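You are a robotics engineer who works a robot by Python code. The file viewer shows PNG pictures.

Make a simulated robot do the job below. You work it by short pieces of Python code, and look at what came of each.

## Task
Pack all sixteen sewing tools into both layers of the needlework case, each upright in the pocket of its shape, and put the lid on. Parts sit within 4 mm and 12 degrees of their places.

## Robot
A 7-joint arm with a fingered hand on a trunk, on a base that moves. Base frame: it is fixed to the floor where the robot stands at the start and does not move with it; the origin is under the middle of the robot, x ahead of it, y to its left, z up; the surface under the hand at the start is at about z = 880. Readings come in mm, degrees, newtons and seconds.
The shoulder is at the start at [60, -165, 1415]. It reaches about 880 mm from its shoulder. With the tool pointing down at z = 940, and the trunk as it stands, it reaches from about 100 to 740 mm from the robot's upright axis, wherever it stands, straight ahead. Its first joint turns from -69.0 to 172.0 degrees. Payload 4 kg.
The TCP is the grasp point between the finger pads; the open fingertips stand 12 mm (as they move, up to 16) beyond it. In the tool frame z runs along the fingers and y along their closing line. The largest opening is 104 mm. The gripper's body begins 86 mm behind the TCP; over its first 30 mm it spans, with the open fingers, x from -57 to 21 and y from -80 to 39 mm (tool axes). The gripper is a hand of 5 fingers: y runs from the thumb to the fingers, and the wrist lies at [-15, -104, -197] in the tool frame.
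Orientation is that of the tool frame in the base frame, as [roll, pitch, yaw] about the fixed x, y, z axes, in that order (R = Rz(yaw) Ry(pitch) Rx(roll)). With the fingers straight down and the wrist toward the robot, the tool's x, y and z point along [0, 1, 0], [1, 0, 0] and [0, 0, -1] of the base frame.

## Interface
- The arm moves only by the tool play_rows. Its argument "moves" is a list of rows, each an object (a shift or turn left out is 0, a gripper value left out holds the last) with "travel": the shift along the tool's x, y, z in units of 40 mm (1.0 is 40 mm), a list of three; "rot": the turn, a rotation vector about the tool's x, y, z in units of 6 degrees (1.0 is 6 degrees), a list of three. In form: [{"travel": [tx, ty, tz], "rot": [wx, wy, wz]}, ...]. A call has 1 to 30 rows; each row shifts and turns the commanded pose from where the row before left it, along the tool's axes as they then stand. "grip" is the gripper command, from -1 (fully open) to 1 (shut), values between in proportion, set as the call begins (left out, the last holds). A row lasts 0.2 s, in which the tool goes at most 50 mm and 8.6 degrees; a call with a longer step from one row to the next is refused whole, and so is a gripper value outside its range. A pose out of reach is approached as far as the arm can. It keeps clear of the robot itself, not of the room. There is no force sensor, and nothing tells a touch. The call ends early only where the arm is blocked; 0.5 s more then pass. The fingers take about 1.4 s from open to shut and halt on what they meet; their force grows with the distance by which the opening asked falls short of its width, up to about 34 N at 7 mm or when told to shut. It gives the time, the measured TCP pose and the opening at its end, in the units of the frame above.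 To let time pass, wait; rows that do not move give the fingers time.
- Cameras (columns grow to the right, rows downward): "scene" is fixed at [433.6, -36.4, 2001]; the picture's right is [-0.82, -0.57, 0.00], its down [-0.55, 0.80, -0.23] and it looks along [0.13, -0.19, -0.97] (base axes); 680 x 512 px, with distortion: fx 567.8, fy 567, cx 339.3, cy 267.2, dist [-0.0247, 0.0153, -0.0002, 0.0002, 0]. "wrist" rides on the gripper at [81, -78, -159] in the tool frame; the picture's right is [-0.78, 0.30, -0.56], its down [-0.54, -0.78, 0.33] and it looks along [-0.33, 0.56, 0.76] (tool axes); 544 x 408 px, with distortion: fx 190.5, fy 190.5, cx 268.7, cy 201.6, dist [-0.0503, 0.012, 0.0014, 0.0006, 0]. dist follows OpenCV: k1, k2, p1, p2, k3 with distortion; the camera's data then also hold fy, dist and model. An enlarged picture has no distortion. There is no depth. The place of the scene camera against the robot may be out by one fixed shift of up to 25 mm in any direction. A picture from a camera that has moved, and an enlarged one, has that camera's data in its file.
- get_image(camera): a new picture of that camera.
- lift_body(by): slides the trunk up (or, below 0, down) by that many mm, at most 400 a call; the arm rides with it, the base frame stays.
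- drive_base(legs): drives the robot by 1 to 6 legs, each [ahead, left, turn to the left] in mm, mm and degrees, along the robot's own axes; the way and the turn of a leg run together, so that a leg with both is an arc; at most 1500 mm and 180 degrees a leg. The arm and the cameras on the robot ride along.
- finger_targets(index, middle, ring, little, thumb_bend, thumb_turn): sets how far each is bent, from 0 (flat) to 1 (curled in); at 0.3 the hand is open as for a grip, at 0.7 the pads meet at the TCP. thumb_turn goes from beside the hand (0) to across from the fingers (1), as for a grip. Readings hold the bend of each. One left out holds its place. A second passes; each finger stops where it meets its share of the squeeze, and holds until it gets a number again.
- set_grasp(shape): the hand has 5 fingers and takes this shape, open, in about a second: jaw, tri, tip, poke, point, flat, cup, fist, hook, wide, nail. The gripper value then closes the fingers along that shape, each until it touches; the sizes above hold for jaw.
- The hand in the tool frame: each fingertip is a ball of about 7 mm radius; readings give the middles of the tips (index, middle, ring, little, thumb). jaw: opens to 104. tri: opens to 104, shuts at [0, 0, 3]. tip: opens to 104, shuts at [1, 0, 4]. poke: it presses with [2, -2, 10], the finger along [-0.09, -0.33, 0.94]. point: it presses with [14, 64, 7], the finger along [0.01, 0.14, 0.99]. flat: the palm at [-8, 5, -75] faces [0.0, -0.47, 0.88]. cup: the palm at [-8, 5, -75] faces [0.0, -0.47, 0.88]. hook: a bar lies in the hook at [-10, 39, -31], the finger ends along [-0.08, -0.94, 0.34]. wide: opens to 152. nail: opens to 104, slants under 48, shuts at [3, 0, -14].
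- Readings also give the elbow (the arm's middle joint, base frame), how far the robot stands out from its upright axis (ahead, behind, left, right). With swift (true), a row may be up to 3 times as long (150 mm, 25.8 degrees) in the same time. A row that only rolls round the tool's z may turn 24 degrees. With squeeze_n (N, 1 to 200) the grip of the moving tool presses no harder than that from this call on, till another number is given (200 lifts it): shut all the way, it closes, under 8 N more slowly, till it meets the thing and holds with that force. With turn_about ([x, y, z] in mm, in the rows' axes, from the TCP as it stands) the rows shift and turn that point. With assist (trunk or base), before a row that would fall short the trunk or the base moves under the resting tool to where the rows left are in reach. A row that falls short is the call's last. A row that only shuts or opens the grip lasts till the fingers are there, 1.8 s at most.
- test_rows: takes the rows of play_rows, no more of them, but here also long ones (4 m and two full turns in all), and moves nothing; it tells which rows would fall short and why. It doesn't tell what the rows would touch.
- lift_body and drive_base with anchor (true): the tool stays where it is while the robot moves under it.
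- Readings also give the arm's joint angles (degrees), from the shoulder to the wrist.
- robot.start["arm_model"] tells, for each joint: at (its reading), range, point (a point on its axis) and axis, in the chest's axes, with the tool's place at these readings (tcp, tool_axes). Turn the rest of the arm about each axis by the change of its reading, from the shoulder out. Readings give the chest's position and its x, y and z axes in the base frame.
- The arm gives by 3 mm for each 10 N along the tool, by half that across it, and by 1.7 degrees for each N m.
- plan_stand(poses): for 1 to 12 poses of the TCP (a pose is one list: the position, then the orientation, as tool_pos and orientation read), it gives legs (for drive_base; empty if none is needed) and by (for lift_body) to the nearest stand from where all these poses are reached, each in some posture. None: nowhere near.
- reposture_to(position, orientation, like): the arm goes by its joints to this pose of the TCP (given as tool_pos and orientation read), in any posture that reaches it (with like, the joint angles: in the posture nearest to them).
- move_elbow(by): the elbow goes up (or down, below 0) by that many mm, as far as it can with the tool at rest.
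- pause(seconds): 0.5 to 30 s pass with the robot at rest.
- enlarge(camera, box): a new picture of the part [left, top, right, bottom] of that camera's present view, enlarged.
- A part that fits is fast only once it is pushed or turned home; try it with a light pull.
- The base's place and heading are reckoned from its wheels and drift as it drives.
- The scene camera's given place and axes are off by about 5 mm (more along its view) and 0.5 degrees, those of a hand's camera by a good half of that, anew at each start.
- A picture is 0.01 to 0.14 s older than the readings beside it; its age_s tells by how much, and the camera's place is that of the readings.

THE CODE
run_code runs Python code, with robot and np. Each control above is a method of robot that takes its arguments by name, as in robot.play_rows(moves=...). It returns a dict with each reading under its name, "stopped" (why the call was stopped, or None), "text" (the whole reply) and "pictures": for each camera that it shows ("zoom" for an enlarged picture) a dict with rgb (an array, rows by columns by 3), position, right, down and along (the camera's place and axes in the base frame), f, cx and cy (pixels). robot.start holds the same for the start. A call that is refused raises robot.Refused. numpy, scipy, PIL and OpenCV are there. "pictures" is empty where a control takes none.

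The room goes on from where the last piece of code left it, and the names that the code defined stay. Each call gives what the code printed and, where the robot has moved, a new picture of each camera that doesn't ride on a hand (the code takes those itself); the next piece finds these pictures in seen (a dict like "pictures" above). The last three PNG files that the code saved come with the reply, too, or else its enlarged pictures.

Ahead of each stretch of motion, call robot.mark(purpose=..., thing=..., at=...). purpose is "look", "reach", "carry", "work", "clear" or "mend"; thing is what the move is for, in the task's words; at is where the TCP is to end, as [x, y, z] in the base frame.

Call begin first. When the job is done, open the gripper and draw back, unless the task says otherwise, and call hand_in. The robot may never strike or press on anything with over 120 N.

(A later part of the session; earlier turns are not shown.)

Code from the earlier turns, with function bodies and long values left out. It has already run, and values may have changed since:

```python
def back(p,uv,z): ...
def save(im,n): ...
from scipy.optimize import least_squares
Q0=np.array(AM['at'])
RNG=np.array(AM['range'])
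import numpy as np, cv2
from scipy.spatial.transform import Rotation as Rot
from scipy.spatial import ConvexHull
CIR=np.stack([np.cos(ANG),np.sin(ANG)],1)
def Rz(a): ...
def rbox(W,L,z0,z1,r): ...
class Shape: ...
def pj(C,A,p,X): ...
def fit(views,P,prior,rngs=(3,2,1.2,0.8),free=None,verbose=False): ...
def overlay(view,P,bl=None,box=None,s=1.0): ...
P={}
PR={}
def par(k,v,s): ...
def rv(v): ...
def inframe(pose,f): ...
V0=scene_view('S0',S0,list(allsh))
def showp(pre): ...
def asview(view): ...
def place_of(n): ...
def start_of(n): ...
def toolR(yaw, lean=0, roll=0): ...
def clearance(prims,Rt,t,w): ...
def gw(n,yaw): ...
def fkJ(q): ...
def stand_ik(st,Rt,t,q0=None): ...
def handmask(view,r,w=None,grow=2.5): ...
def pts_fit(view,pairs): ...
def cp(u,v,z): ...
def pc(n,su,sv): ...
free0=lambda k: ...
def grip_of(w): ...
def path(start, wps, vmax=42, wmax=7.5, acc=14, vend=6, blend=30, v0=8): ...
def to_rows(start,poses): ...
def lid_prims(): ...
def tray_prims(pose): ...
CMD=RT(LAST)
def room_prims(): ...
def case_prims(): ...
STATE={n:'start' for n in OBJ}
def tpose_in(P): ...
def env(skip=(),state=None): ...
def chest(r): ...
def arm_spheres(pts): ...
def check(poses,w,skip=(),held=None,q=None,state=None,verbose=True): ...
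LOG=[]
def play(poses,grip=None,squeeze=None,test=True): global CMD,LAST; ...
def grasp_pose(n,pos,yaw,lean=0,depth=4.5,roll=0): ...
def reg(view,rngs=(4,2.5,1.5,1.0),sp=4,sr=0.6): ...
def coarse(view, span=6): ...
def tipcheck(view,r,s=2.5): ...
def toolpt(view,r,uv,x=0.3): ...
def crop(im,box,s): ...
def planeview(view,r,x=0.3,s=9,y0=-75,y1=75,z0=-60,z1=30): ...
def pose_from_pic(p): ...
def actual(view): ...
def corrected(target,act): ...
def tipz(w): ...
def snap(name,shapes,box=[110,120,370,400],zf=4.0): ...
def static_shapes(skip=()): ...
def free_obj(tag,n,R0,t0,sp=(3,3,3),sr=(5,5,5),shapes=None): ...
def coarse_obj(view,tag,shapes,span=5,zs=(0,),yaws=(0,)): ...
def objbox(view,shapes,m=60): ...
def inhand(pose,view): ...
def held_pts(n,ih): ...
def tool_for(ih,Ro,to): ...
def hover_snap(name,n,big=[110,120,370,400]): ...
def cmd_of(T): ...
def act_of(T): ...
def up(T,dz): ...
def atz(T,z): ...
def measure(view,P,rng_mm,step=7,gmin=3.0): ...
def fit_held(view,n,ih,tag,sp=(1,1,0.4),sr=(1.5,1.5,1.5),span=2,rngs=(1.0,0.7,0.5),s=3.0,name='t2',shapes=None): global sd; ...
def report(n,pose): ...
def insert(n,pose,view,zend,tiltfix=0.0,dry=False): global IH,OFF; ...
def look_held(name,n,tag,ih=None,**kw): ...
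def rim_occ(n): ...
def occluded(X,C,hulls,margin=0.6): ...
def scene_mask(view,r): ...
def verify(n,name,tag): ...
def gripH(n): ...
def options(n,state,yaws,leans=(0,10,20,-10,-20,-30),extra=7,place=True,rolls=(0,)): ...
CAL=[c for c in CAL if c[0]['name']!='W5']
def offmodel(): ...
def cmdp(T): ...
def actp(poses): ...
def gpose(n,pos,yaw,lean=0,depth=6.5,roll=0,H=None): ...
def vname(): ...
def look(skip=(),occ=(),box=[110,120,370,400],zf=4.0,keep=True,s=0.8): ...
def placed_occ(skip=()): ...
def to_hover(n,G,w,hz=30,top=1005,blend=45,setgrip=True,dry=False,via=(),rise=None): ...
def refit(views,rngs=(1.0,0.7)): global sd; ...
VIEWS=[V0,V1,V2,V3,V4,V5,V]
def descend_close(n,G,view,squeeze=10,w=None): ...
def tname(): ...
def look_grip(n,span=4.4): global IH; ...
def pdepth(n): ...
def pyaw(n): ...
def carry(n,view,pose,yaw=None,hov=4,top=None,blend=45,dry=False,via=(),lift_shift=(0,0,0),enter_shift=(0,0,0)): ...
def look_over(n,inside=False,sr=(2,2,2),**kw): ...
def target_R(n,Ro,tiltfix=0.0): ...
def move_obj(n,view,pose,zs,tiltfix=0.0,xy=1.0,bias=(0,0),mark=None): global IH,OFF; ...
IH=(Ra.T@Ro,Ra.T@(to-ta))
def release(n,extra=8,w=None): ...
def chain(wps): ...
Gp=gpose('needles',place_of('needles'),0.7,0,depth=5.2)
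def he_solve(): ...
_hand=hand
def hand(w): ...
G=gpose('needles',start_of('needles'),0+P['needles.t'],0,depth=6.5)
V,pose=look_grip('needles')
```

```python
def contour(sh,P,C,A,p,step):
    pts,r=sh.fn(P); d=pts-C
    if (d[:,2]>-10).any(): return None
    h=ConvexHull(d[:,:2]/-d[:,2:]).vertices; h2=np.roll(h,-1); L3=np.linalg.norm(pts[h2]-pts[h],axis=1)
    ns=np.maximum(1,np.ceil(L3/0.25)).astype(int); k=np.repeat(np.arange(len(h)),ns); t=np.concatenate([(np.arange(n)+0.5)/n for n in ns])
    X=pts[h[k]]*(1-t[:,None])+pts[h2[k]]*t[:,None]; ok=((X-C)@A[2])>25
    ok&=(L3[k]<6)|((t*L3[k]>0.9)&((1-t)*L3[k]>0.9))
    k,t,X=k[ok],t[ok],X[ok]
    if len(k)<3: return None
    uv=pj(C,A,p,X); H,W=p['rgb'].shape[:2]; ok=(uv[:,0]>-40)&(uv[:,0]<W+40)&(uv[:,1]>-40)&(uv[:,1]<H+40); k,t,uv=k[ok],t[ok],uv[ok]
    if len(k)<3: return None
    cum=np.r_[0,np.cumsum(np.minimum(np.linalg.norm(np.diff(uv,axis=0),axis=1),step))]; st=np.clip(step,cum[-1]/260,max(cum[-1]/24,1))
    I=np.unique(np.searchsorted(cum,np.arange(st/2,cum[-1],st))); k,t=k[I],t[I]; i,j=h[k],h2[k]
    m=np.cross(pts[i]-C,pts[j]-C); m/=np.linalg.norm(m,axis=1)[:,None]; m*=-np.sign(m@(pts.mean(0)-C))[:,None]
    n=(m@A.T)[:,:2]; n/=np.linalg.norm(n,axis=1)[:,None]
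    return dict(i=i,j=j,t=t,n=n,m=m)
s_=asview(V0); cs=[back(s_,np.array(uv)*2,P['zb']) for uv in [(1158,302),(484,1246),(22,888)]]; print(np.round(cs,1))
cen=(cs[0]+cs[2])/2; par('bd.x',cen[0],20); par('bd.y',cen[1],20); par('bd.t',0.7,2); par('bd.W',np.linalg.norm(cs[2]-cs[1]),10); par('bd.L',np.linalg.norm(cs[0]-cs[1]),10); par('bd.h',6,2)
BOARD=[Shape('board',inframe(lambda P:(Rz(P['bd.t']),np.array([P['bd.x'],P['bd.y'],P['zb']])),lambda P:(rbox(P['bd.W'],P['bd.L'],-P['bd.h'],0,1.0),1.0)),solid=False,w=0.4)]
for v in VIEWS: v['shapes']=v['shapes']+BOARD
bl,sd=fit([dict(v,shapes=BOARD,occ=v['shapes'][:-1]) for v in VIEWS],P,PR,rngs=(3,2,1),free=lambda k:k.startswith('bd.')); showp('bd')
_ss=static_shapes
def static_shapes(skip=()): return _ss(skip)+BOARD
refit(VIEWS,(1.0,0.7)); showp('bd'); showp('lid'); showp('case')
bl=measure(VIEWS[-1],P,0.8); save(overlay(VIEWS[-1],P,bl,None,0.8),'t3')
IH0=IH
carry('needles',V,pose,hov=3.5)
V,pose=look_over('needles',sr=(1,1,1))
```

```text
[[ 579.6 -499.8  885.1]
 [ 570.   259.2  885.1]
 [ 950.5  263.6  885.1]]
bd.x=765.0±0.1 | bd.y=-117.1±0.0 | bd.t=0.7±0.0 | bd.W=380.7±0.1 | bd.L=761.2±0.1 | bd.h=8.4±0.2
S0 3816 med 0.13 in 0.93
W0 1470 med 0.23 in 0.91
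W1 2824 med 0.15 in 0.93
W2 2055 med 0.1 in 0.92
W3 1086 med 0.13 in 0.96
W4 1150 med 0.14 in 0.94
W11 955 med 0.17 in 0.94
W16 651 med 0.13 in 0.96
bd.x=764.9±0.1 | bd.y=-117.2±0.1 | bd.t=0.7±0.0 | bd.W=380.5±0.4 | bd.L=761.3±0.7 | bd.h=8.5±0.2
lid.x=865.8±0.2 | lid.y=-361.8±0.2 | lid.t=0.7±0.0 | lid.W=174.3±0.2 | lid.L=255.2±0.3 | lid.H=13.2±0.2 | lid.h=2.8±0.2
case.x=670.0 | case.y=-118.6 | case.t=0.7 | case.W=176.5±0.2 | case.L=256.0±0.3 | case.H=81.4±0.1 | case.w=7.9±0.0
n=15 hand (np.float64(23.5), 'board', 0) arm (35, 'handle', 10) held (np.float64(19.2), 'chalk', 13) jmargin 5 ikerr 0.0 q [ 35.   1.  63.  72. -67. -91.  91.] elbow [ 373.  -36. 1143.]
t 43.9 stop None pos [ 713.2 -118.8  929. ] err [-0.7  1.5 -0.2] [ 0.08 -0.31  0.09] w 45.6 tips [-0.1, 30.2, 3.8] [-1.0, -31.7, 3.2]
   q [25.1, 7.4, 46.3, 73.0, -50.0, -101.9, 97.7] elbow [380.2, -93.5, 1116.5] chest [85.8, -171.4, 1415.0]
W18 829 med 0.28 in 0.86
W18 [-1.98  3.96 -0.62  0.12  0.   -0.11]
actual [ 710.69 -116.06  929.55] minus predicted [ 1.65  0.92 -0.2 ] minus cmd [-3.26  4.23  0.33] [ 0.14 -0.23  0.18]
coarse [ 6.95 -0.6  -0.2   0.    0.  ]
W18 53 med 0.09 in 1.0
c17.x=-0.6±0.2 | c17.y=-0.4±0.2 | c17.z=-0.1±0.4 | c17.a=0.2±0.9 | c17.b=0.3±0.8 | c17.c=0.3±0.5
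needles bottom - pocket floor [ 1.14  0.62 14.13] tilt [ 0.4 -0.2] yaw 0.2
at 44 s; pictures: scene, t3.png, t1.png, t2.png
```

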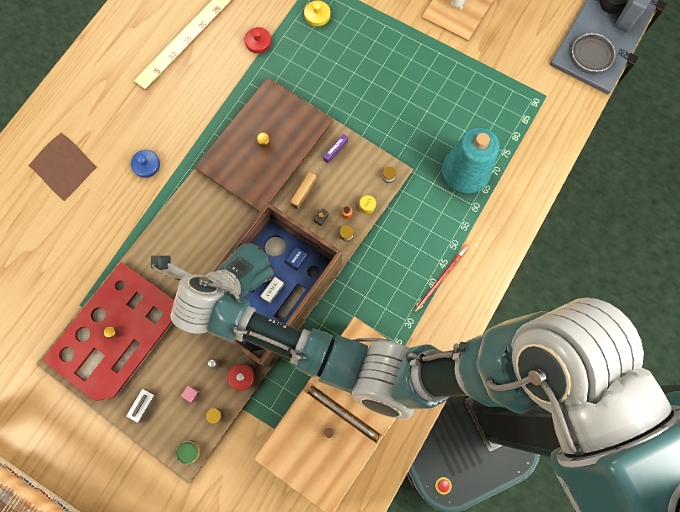

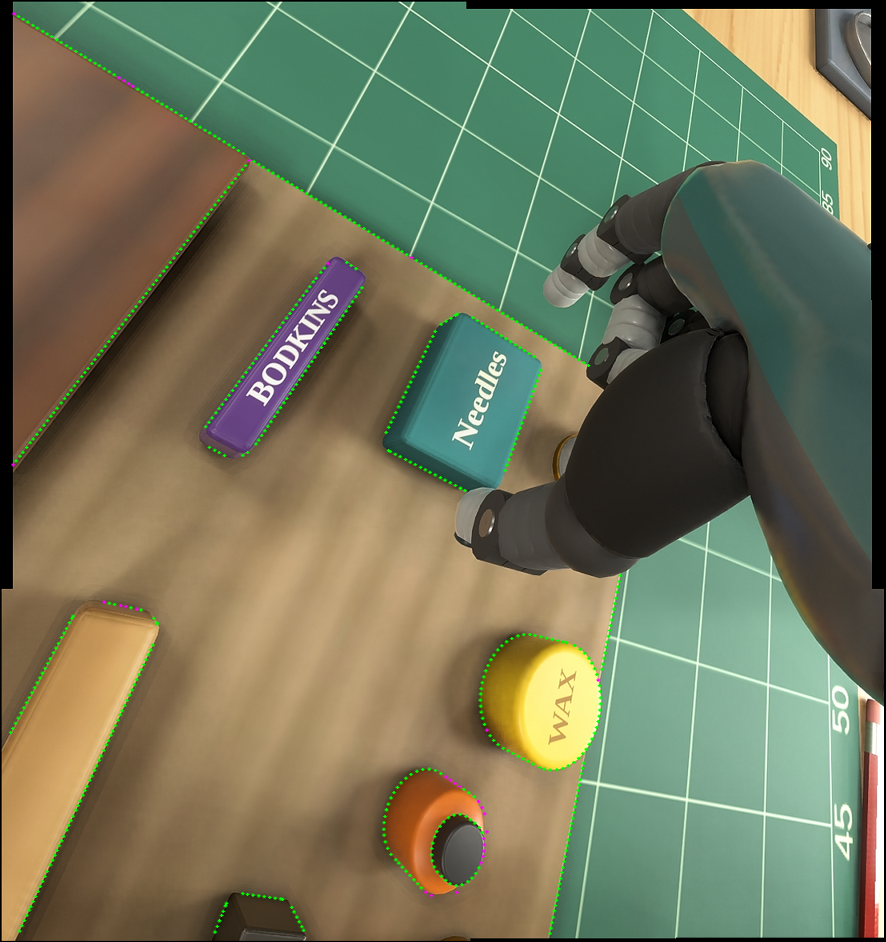

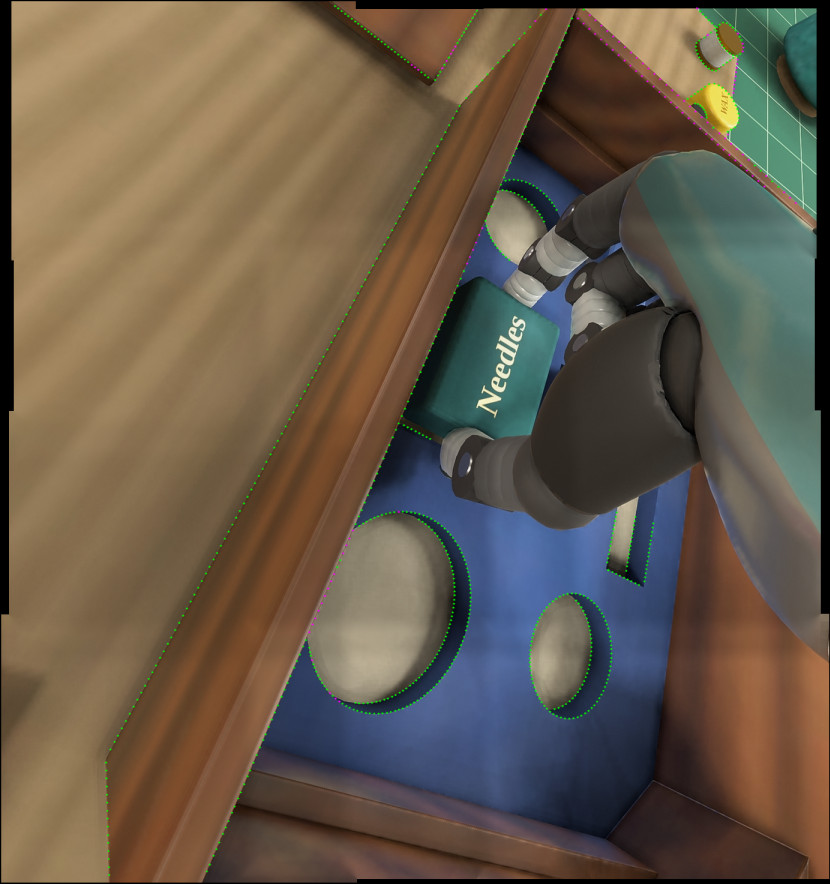

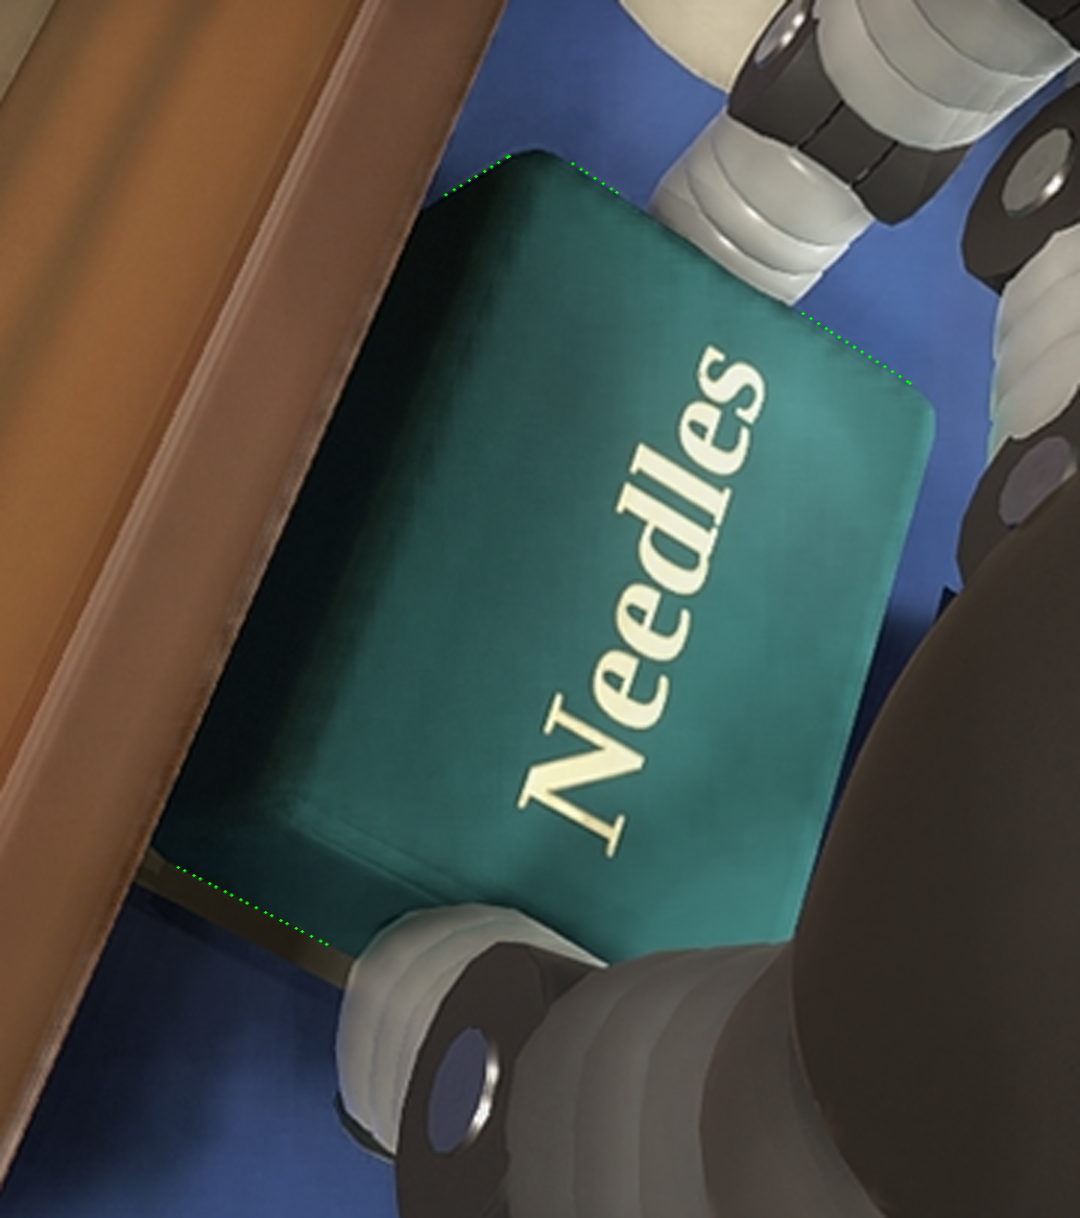

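```python
def handmask2(view,R,t,w):
    Hs=hand(w)[:37].copy(); Hs[:,3]+=np.where(Hs[:,3]>11.9,-2.5,0.3); C,A=view['cam'](P); p=view['p']; m=np.zeros(p['rgb'].shape[:2],np.uint8)
    for x,rad in zip(Hs[:,:3]@R.T+t,Hs[:,3]):
        d=x-C; L=np.linalg.norm(d); d/=L; e1=np.cross(d,[0.3,0.5,0.8]); e1/=np.linalg.norm(e1); e2=np.cross(d,e1)
        ring=x+rad/np.sqrt(1-(rad/L)**2)*(CIR[::3,:1]*e1+CIR[::3,1:]*e2)
        cv2.fillConvexPoly(m,pj(C,A,p,ring).round().astype(np.int32),1)
    return m
def fit_held(view,n,ih,tag,sp=(1,1,0.4),sr=(1.5,1.5,1.5),span=2,rngs=(1.0,0.7,0.5),s=2.5,name='t2',shapes=None):
    global sd
    Ra,ta=actual(view); pose,shp=free_obj(tag,n,Ra@ih[0],Ra@ih[1]+ta,sp,sr,shapes)
    Vo=dict(view,shapes=shp,step=2.5,occ=view.get('hocc',[]),mask=handmask2(view,Ra,ta,view['r']['gripper_width']+2))
    if span: print('coarse',coarse_obj(Vo,tag,shp,span))
    bl,sd=fit([Vo],P,PR,rngs=rngs,free=lambda k:k.startswith(tag+'.'),verbose=True); showp(tag)
    save(overlay(Vo,P,bl,objbox(Vo,shp),s),name); return pose,shp
pose,shp=fit_held(V,'needles',IH,tname(),sp=(1,1,0.4),sr=(1,1,1),span=2); report('needles',pose)
move_obj('needles',V,pose,[13.2,12.4,12.0])
V,pose=look_over('needles',sr=(0.5,0.5,0.5))
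```

```text
coarse [ 7.16 -0.4  -0.4   0.    0.  ]
W18 76 med 0.07 in 1.0
c18.x=-0.5±0.2 | c18.y=-0.3±0.1 | c18.z=-0.1±0.3 | c18.a=0.2±0.8 | c18.b=0.4±0.7 | c18.c=0.2±0.4
needles bottom - pocket floor [ 1.15  0.64 14.18] tilt [ 0.3 -0.1] yaw 0.2
n=3 hand (np.float64(22.7), 'wall', 2) arm (33, 'handle', 2) held  jmargin 14 ikerr 0.0 q [ 28.   5.  52.  72. -56. -98.  95.] elbow [ 377.  -73. 1123.]
t 44.8 stop None pos [ 712.4 -120.3  926.3] err [-0.4  0.6 -0.7] [ 0.08 -0.21  0.25] w 45.6 tips [-0.1, 30.2, 3.8] [-1.0, -31.7, 3.2]
   q [24.9, 7.4, 46.5, 72.7, -49.9, -101.6, 97.8] elbow [379.3, -93.7, 1115.7] chest [85.7, -171.3, 1415.0]
W19 835 med 0.27 in 0.85
W19 [-2.33  4.8   0.22 -0.   -0.11 -0.03]
actual [ 710.05 -116.86  927.51] minus predicted [ 0.64 -0.09  0.12] minus cmd [-2.75  4.08  0.47] [ 0.15 -0.21  0.39]
coarse [ 6.97 -0.2  -0.2   0.    0.  ]
W19 76 med 0.1 in 1.0
c19.x=-0.0±0.2 | c19.y=-0.0±0.1 | c19.z=-0.1±0.3 | c19.a=0.0±0.5 | c19.b=0.1±0.4 | c19.c=-0.0±0.3
needles bottom - pocket floor [ 0.45 -0.19 12.04] tilt [0.4 0. ] yaw 0.2
at 45 s; pictures: scene, t1.png, t2.png
```

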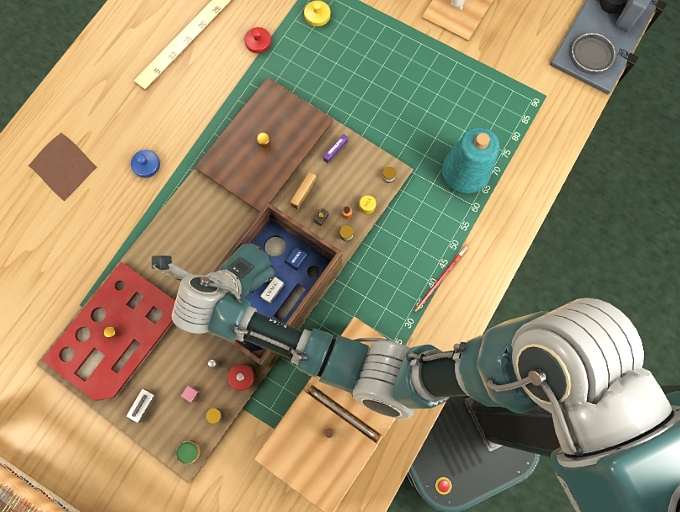

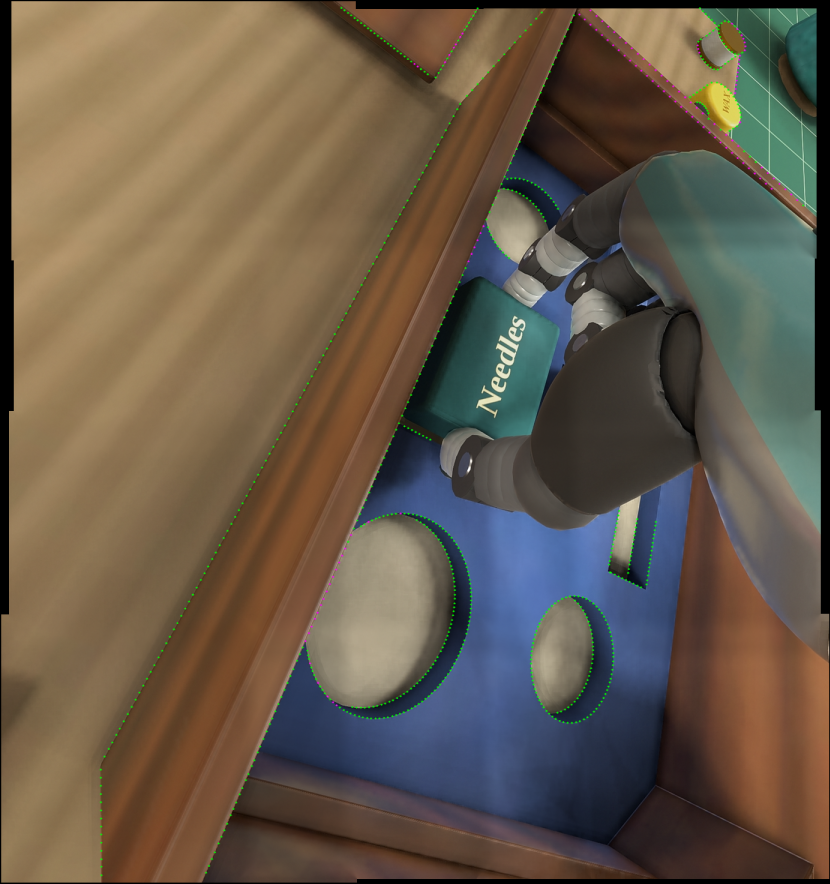

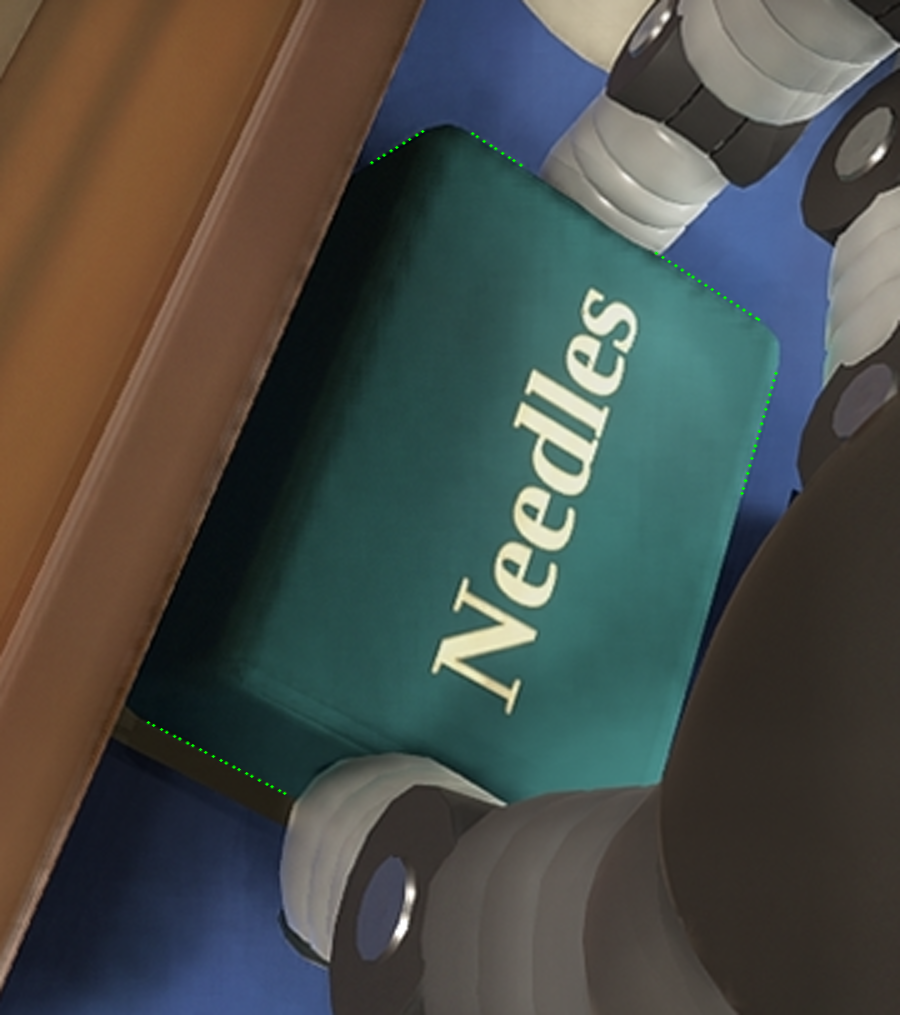

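```python
def lower(n,view,pose,zend=None,**kw):
    ih=inhand(pose,view); Ro,to=pose(P); act=actual(view); dep=pdepth(n)
    low=min((act[1]+act[0]@np.array([1.6,s,8.6]))[2] for s in (-1,1))-7
    if zend is None: zend=max(0.8,dep-(low-to[2])+0.2)
    h=to[2]-place_of(n)[2]; zs=[min(h-0.3,dep+0.8),dep-0.8] if h<dep+1.8 else [h-0.8,dep+0.9,dep-0.8]
    k=max(1,int(np.ceil((zs[-1]-zend)/3.2))); zs+=list(np.linspace(zs[-1],zend,k+1)[1:]); print('zs',np.round(zs,1))
    move_obj(n,view,pose,zs,**kw)
lower('needles',V,pose)
V,pose=look_over('needles',inside=True,sr=(3,3,2))
```

```text
zs [11.7 10.2  7.6  5.   2.4]
n=5 hand (np.float64(17.2), 'board', 4) arm (30, 'handle', 4) held  jmargin 15 ikerr 0.0 q [ 30.   4.  55.  70. -59. -95.  95.] elbow [ 376.  -64. 1127.]
t 46.2 stop None pos [ 710.7 -117.9  917.8] err [-1.7  2.8  0.4] [ 0.08 -0.11 -0.04] w 45.6 tips [-0.1, 30.2, 3.8] [-1.0, -31.7, 3.2]
   q [25.1, 7.4, 46.8, 70.9, -49.8, -100.6, 99.3] elbow [381.7, -98.1, 1114.4] chest [85.7, -171.3, 1415.0]
W20 919 med 0.29 in 0.81
W20 [-1.43  3.14  0.24  0.21 -0.02 -0.11]
actual [ 709.37 -115.76  918.29] minus predicted [0.09 0.86 0.53] minus cmd [-2.98  4.98  0.93] [ 0.19 -0.13  0.06]
coarse [ 7.91 -0.2   0.2   0.    0.  ]
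W20 43 med 0.07 in 0.98
c20.x=-0.0±0.6 | c20.y=0.1±0.6 | c20.z=-0.0±0.9 | c20.a=0.0±2.2 | c20.b=-0.1±1.9 | c20.c=-0.1±1.2
needles bottom - pocket floor [-0.27  1.03  2.79] tilt [ 0.5 -0. ] yaw -0.4
at 46 s; pictures: scene, t1.png, t2.png
```

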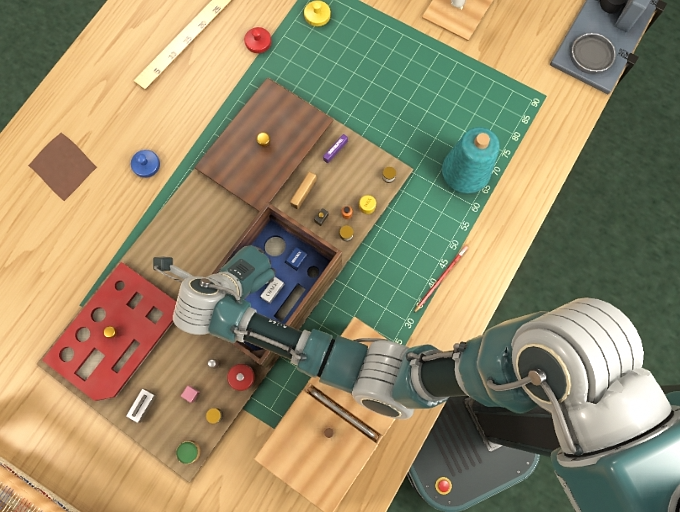

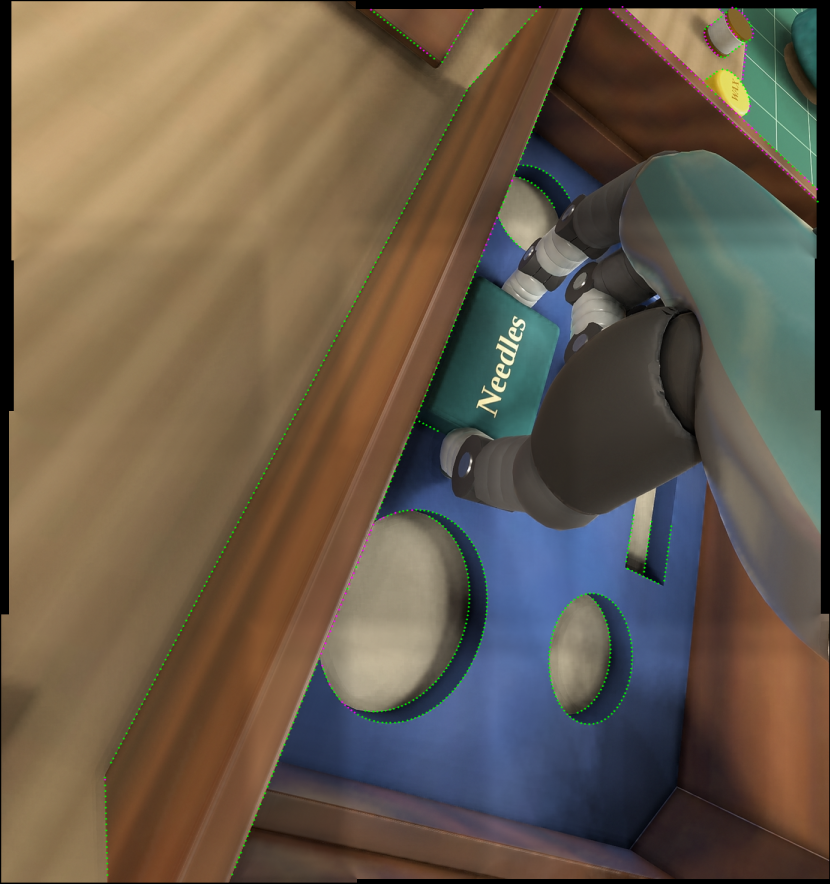

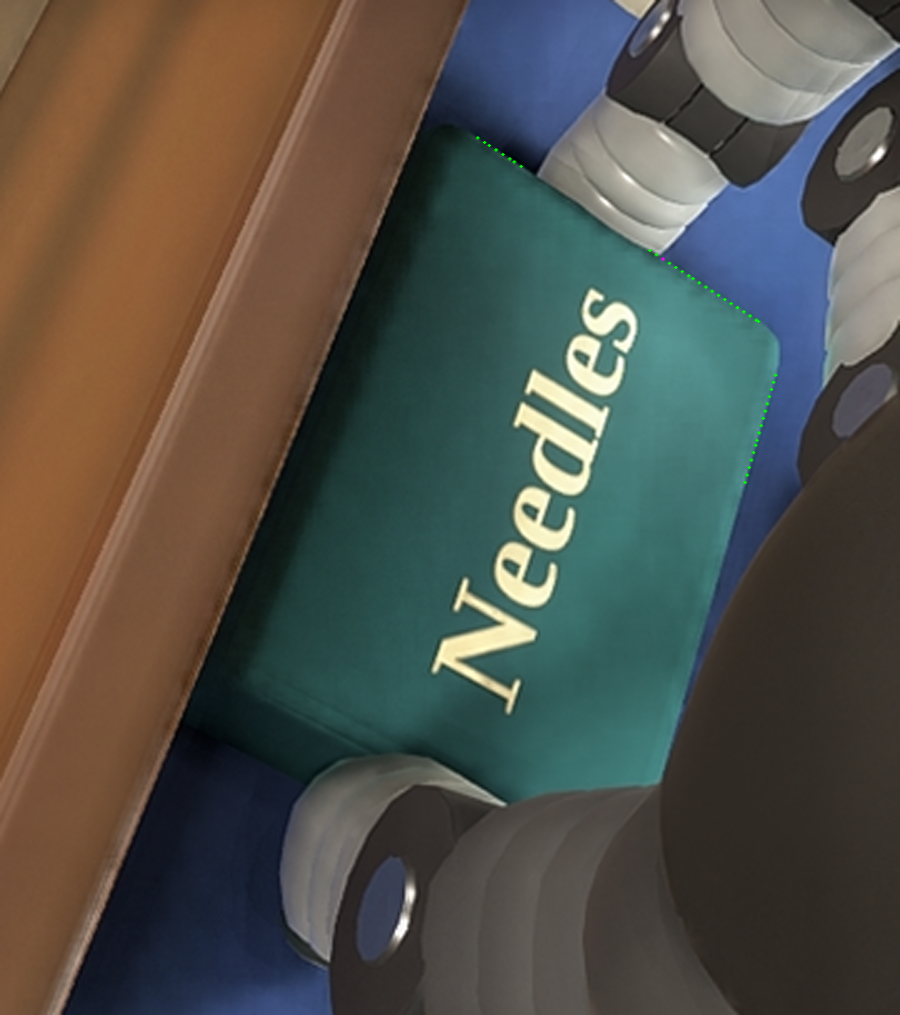

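```python
release('needles',w=52)
def options(n,state,yaws,leans=(0,10,20,-10,-20,-30),extra=7,place=True,rolls=(0,),depth=6.5):
    st=dict(state); st[n]='held'; pr=[p for p in env(state=st) if p[0]!='board']; out={}
    dz=max(0.8,pdepth(n)-(gripH(n)-depth-7))
    for yaw in yaws:
        for lean in leans:
            for ro in rolls:
                w=gw(n,yaw)
                T=gpose(n,place_of(n)+[0,0,dz] if place else start_of(n),yaw+(P['case.t'] if place else P.get(n+'.t',0)),lean,depth=depth,roll=ro)
                out[(yaw,lean,ro)]=min((clearance(pr,T[0],T[1]+[0,0,d],w+extra) for d in (0,15,35)),key=lambda c:c[0])
    return out
def top_opts(o,k=14): return ' '.join(f"{a[0]}/{a[1]}/{a[2]}:{v[0]:.1f}{v[1][:4]}" for a,v in sorted(o.items(),key=lambda kv:-min(kv[1][0],10)+abs(kv[0][1])*0.02+abs(kv[0][2])*0.2)[:k])
st=dict(STATE)
for n in ['green','tape']:
    o=options(n,st,list(range(-60,251,5)),leans=(0,10,15,20,25,-10,-15,-20,-25,-30),extra=6); print(n,top_opts(o,30)); st[n]='placed'
for n,leans in (('green',(15,-22)),('tape',(15,-25))):
    for lean in leans:
        for yaw in range(30,260,30):
            G=gpose(n,start_of(n),yaw,lean); st=dict(STATE); st[n]='held'
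            poses=path(CMD,[atz(CMD,1005),(Rot.from_matrix(CMD[0]).as_matrix() if 0 else toolR(yaw/2,lean/2),np.r_[(CMD[1][:2]+G[1][:2])/2,1010]),atz(G,1005),G])
            print(n,lean,yaw,end=' '); check(poses,gw(n,0)+14,state=st)
```

```text
t 47.7 stop None pos [ 710.8 -118.1  917.9] err [-1.6  2.6  0.5] [ 0.08 -0.11 -0.04] w 61.8 tips [0.2, 37.2, 4.3] [-0.3, -38.1, 3.5]
   q [25.1, 7.4, 46.8, 70.9, -49.8, -100.6, 99.3] elbow [381.7, -98.1, 1114.4] chest [85.7, -171.3, 1415.0]
green -40/20/0:7.6ledg -40/15/0:6.6ledg -45/15/0:6.6hook -40/25/0:6.6hook -45/10/0:6.1wall -35/25/0:6.2ledg -40/10/0:5.6ledg -45/20/0:5.7hook -35/20/0:5.5ledg 145/-25/0:5.5ledg 145/-30/0:5.4hook -50/15/0:5.0hook 140/-25/0:5.1hook -45/25/0:4.9hook -35/15/0:4.6ledg 140/-20/0:4.7wall 135/-20/0:4.5hook 145/-20/0:4.4wall -50/20/0:4.3hook -30/25/0:4.3ledg -35/10/0:3.8ledg 150/-25/0:4.0ledg 150/-30/0:4.1ledg -50/10/0:3.6wall -55/15/0:3.6hook 140/-30/0:3.8hook -30/20/0:3.6ledg 135/-25/0:3.7hook 150/-20/0:3.4ledg -50/25/0:3.5hook
tape 55/25/0:9.5wall 55/20/0:8.9wall 230/-25/0:9.0ledg 230/-30/0:9.0ledg 50/15/0:7.8ledg 230/-20/0:7.9wall 50/20/0:7.9ledg 50/25/0:7.9ledg 235/-25/0:7.8wall 235/-30/0:7.8wall 235/-20/0:7.6wall 60/25/0:7.5wall 50/10/0:7.2ledg 55/15/0:7.1wall 225/-20/0:6.8ledg 225/-25/0:6.8ledg 225/-30/0:6.8ledg 60/20/0:6.5wall 240/-20/0:6.1wall 240/-25/0:6.1wall 240/-30/0:6.2wall 45/15/0:5.5ledg 45/20/0:5.5ledg 65/25/0:5.5wall 45/25/0:5.5ledg 55/10/0:5.2wall 60/15/0:4.9wall 45/10/0:4.7ledg 220/-15/0:4.8ledg 220/-20/0:4.8ledg
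green 15 30 n=17 hand (np.float64(-20.9), 'loom', 16) arm (30, 'handle', 3) held  jmargin 4 ikerr 0.0 q [ 37. -12.  23.  48. -63. -85. 122.] elbow [ 304.   21. 1159.]
green 15 60 n=19 hand (np.float64(2.1), 'loom', 15) arm (6, 'handle', 18) held  jmargin 7 ikerr 0.0 q [ 22.  -6.   8.  69. -46. -76.  95.] elbow [ 296.  -55. 1109.]
green 15 90 n=21 hand (np.float64(4.6), 'needles', 0) arm (-7, 'handle', 20) held  jmargin 9 ikerr 0.0 q [ 14.   1.   6.  80. -25. -62.  65.] elbow [ 311. -114. 1090.]
green 15 120 n=24 hand (np.float64(4.6), 'needles', 0) arm (-6, 'handle', 23) held  jmargin 9 ikerr 0.0 q [ 12.   8.   8.  81.   5. -54.  27.] elbow [ 344. -145. 1091.]
green 15 150 n=28 hand (np.float64(4.3), 'needles', 0) arm (10, 'handle', 27) held  jmargin 9 ikerr 0.0 q [ 17.  16.   7.  71.  36. -57. -13.] elbow [ 395. -147. 1109.]
green 15 180 n=32 hand (np.float64(4.3), 'needles', 0) arm (20, 'handle', 5) held  jmargin 9 ikerr 0.0 q [ 29.  22.   1.  51.  57. -68. -49.] elbow [ 450. -113. 1150.]
green 15 210 n=36 hand (np.float64(4.4), 'needles', 0) arm (19, 'handle', 6) held  jmargin 0 ikerr 82.0 q [ 64.  19. -14.   2.  65. -72. -97.] elbow [ 492.   10. 1288.]
green 15 240 n=40 hand (np.float64(4.4), 'needles', 0) arm (19, 'handle', 6) held  jmargin 0 ikerr 52.8 q [  62.   17.  -28.    2.   64.  -90. -111.] elbow [ 480.   14. 1274.]
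green -22 30 n=17 hand (np.float64(-69.9), 'loom', 13) arm (-56, 'loom', 12) held  jmargin 0 ikerr 52.6 q [ 64.   2.  60.   2. -80. -98. 113.] elbow [ 432.   55. 1272.]
green -22 60 n=19 hand (np.float64(-69.1), 'loom', 14) arm (-29, 'loom', 13) held  jmargin 0 ikerr 19.9 q [ 54.  -7.  40.  22. -76. -88.  84.] elbow [ 367.   62. 1226.]
green -22 90 n=21 hand (np.float64(-25.7), 'loom', 14) arm (28, 'loom', 20) held  jmargin 9 ikerr 0.0 q [ 38.  -8.  13.  46. -57. -79.  56.] elbow [ 327.   14. 1159.]
green -22 120 n=24 hand (np.float64(4.7), 'needles', 0) arm (7, 'handle', 23) held  jmargin 9 ikerr 0.0 q [ 23.  -1.  -0.  68. -38. -69.  30.] elbow [ 325.  -63. 1111.]
green -22 150 n=28 hand (np.float64(4.3), 'needles', 0) arm (-3, 'handle', 27) held  jmargin 9 ikerr 0.0 q [ 15.   8.  -4.  79. -14. -57.   1.] elbow [ 347. -128. 1095.]
green -22 180 n=32 hand (np.float64(4.4), 'needles', 0) arm (2, 'handle', 31) held  jmargin 9 ikerr 0.0 q [ 13.  19.  -6.  81.  20. -50. -34.] elbow [ 392. -173. 1104.]
green -22 210 n=36 hand (np.float64(4.4), 'needles', 0) arm (20, 'handle', 6) held  jmargin 9 ikerr 0.0 q [ 17.  27. -10.  72.  56. -53. -76.] elbow [ 441. -181. 1131.]
green -22 240 n=40 hand (np.float64(4.5), 'needles', 0) arm (19, 'handle', 6) held  jmargin 9 ikerr 0.0 q [  29.   30.  -17.   55.   77.  -69. -114.] elbow [ 477. -141. 1164.]
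tape 15 30 n=14 hand (np.float64(-13.3), 'corner', 13) arm (-6, 'handle', 13) held  jmargin 4 ikerr 0.0 q [ 12. -12.  23.  88. -54. -86. 103.] elbow [ 244.  -93. 1091.]
tape 15 60 n=16 hand (np.float64(-25.2), 'corner', 15) arm (-7, 'handle', 15) held  jmargin 9 ikerr 0.0 q [  0.  -5.  18.  99. -37. -73.  80.] elbow [ 244. -171. 1076.]
tape 15 90 n=20 hand (np.float64(-14.3), 'wall', 19) arm (-6, 'handle', 19) held  jmargin 9 ikerr 0.0 q [ -7.   2.  20. 103. -12. -61.  49.] elbow [ 258. -227. 1076.]
tape 15 120 n=24 hand (np.float64(-14.5), 'wall', 23) arm (19, 'handle', 5) held  jmargin 9 ikerr 0.0 q [ -9.  10.  24. 100.  21. -57.  12.] elbow [ 298. -260. 1083.]
tape 15 150 n=28 hand (np.float64(-14.5), 'corner', 27) arm (19, 'handle', 5) held  jmargin 9 ikerr 0.0 q [ -5.  21.  22.  89.  49. -63. -22.] elbow [ 362. -273. 1101.]
tape 15 180 n=32 hand (np.float64(-9.3), 'wall', 30) arm (19, 'handle', 5) held  jmargin 9 ikerr 0.0 q [  3.  33.  12.  75.  69. -72. -50.] elbow [ 435. -262. 1133.]
tape 15 210 n=36 hand (np.float64(0.6), 'wall', 35) arm (19, 'handle', 5) held  jmargin 9 ikerr 0.0 q [ 18.  40.  -8.  58.  82. -83. -76.] elbow [ 494. -218. 1174.]
tape 15 240 n=39 hand (np.float64(7.5), 'needles', 0) arm (19, 'handle', 5) held  jmargin 9 ikerr 0.0 q [  36.   40.  -33.   41.   86.  -94. -102.] elbow [ 522. -153. 1209.]
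tape -25 30 n=14 hand (np.float64(2.2), 'wall', 13) arm (33, 'handle', 2) held  jmargin 9 ikerr 0.0 q [ 45.  -9.  60.  51. -83. -96.  80.] elbow [ 345.   35. 1184.]
tape -25 60 n=16 hand (np.float64(7.5), 'needles', 0) arm (26, 'handle', 15) held  jmargin 8 ikerr 0.0 q [ 29. -12.  35.  68. -69. -90.  56.] elbow [ 291.  -18. 1129.]
tape -25 90 n=20 hand (np.float64(5.1), 'thimble', 19) arm (-7, 'handle', 19) held  jmargin 9 ikerr 0.0 q [ 13.  -6.  17.  84. -51. -82.  37.] elbow [ 273. -102. 1089.]
tape -25 120 n=24 hand (np.float64(7.0), 'needles', 0) arm (-8, 'handle', 23) held  jmargin 9 ikerr 0.0 q [  0.   2.  10.  96. -32. -70.  17.] elbow [ 278. -189. 1075.]
tape -25 150 n=28 hand (np.float64(-13.2), 'handle', 27) arm (-10, 'handle', 27) held  jmargin 9 ikerr 0.0 q [ -9.  12.   9. 103.  -6. -56.  -9.] elbow [ 301. -263. 1084.]
tape -25 180 n=32 hand (np.float64(-18.6), 'corner', 30) arm (19, 'handle', 6) held  jmargin 9 ikerr 0.0 q [-14.  25.   9. 101.  30. -46. -42.] elbow [ 356. -321. 1114.]
tape -25 210 n=36 hand (np.float64(-20.3), 'corner', 35) arm (19, 'handle', 6) held  jmargin 9 ikerr 0.0 q [-12.  37.   7.  92.  68. -49. -85.] elbow [ 414. -334. 1146.]
tape -25 240 n=40 hand (np.float64(-19.0), 'wall', 39) arm (19, 'handle', 6) held  jmargin 9 ikerr 0.0 q [  -2.   42.    1.   78.   87.  -69. -119.] elbow [ 458. -301. 1162.]
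at 48 s; pictures: scene
```

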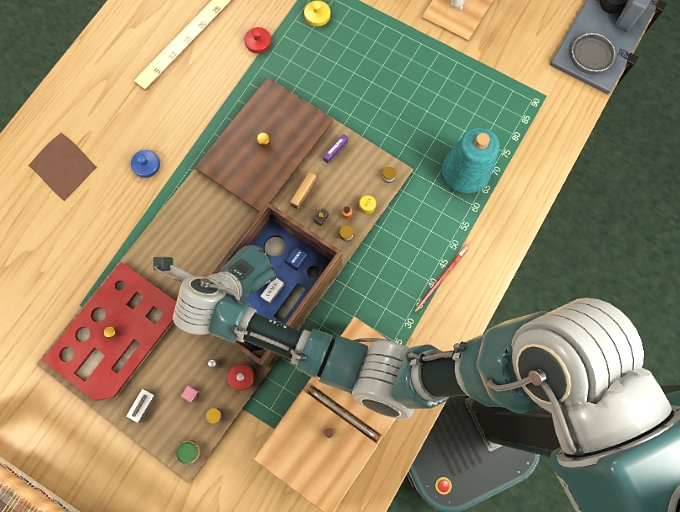

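```python
def ik2(Rd,pd,q0,W=np.ones(7),iters=5,k=0.0,qn=None,lim=0.0):
    q=np.array(q0,float)
    for it in range(iters):
        Rt,p,pts,J=fkJ(q); e=np.r_[pd-p,Rot.from_matrix(Rd@Rt.T).as_rotvec()*200]
        Wi=np.array(W,float).copy(); Wi[(q<=RNG[:,0]+0.5)|(q>=RNG[:,1]-0.5)]*=0.05
        Ji=(J*Wi).T@np.linalg.inv((J*Wi)@J.T+np.eye(6)*10); dq=np.degrees(Ji@e)
        if it==0:
            g=np.zeros(7) if qn is None else k*(qn-q)
            g+=lim*(np.maximum(0,RNG[:,0]+20-q)-np.maximum(0,q-RNG[:,1]+20))
            dq+=(np.eye(7)-Ji@J)@g
        q=np.clip(q+dq*min(1,20/max(np.abs(dq).max(),1e-9)),RNG[:,0],RNG[:,1])
    Rt,p,pts,J=fkJ(q); return q,np.linalg.norm(np.r_[pd-p,Rot.from_matrix(Rd@Rt.T).as_rotvec()*200]),pts
big=[]
for i in range(1,len(LOG)):
    a,b=LOG[i-1],LOG[i]
    if np.linalg.norm(a[0][1]-b[0][1])>100: big.append((a,b,path(a[0],[atz(a[0],1012),atz(b[0],1012),b[0]],blend=45)))
def sim(a,b,poses,**kw):
    Rc,c=chest(b[1]); q=np.array(a[1]['joint angles'])
    for R,t in poses: q,e,pts=ik2(Rc.T@R,Rc.T@(t-c),q,**kw)
    return (pts@Rc.T+c)[3]-np.array(b[1]['elbow']),q
for kw in [dict(),dict(lim=0.3),dict(k=0.02,qn=Q0),dict(k=0.05,qn=Q0),dict(k=0.1,qn=Q0),dict(k=0.3,qn=Q0),dict(W=[1,1,1,1,3,3,3]),dict(W=[1,1,1,1,.4,.4,.4])]:
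    print({k:v for k,v in kw.items() if k!='qn'},[sim(*m,**kw)[0].round().tolist() for m in big])
```

```text
{} [[6.0, -1.0, 4.0], [6.0, -2.0, -3.0], [1.0, -1.0, -0.0], [8.0, 1.0, 5.0], [17.0, -34.0, -3.0]]
{'lim': 0.3} [[6.0, -1.0, 4.0], [6.0, -2.0, -4.0], [-0.0, -1.0, -1.0], [9.0, 9.0, 2.0], [5.0, 5.0, 4.0]]
{'k': 0.02} [[-1.0, 11.0, -1.0], [-6.0, 18.0, -24.0], [-12.0, 11.0, -10.0], [8.0, 6.0, 3.0], [17.0, -34.0, -3.0]]
{'k': 0.05} [[-9.0, 24.0, -6.0], [-15.0, 43.0, -44.0], [-26.0, 27.0, -21.0], [9.0, 9.0, 2.0], [15.0, -28.0, -2.0]]
{'k': 0.1} [[-18.0, 41.0, -11.0], [-22.0, 68.0, -62.0], [-39.0, 43.0, -29.0], [8.0, 7.0, 3.0], [19.0, -38.0, -3.0]]
{'k': 0.3} [[-29.0, 68.0, -17.0], [-25.0, 94.0, -76.0], [-47.0, 56.0, -35.0], [7.0, -7.0, 8.0], [29.0, -62.0, -2.0]]
{'W': [1, 1, 1, 1, 3, 3, 3]} [[10.0, -7.0, 7.0], [-8.0, 23.0, -28.0], [6.0, -6.0, 4.0], [6.0, -47.0, 28.0], [17.0, -34.0, -2.0]]
{'W': [1, 1, 1, 1, 0.4, 0.4, 0.4]} [[2.0, 4.0, 2.0], [20.0, -19.0, 18.0], [-4.0, 3.0, -4.0], [14.0, 38.0, -5.0], [17.0, -34.0, -2.0]]
at 48 s; pictures: none, as the robot has not moved
```

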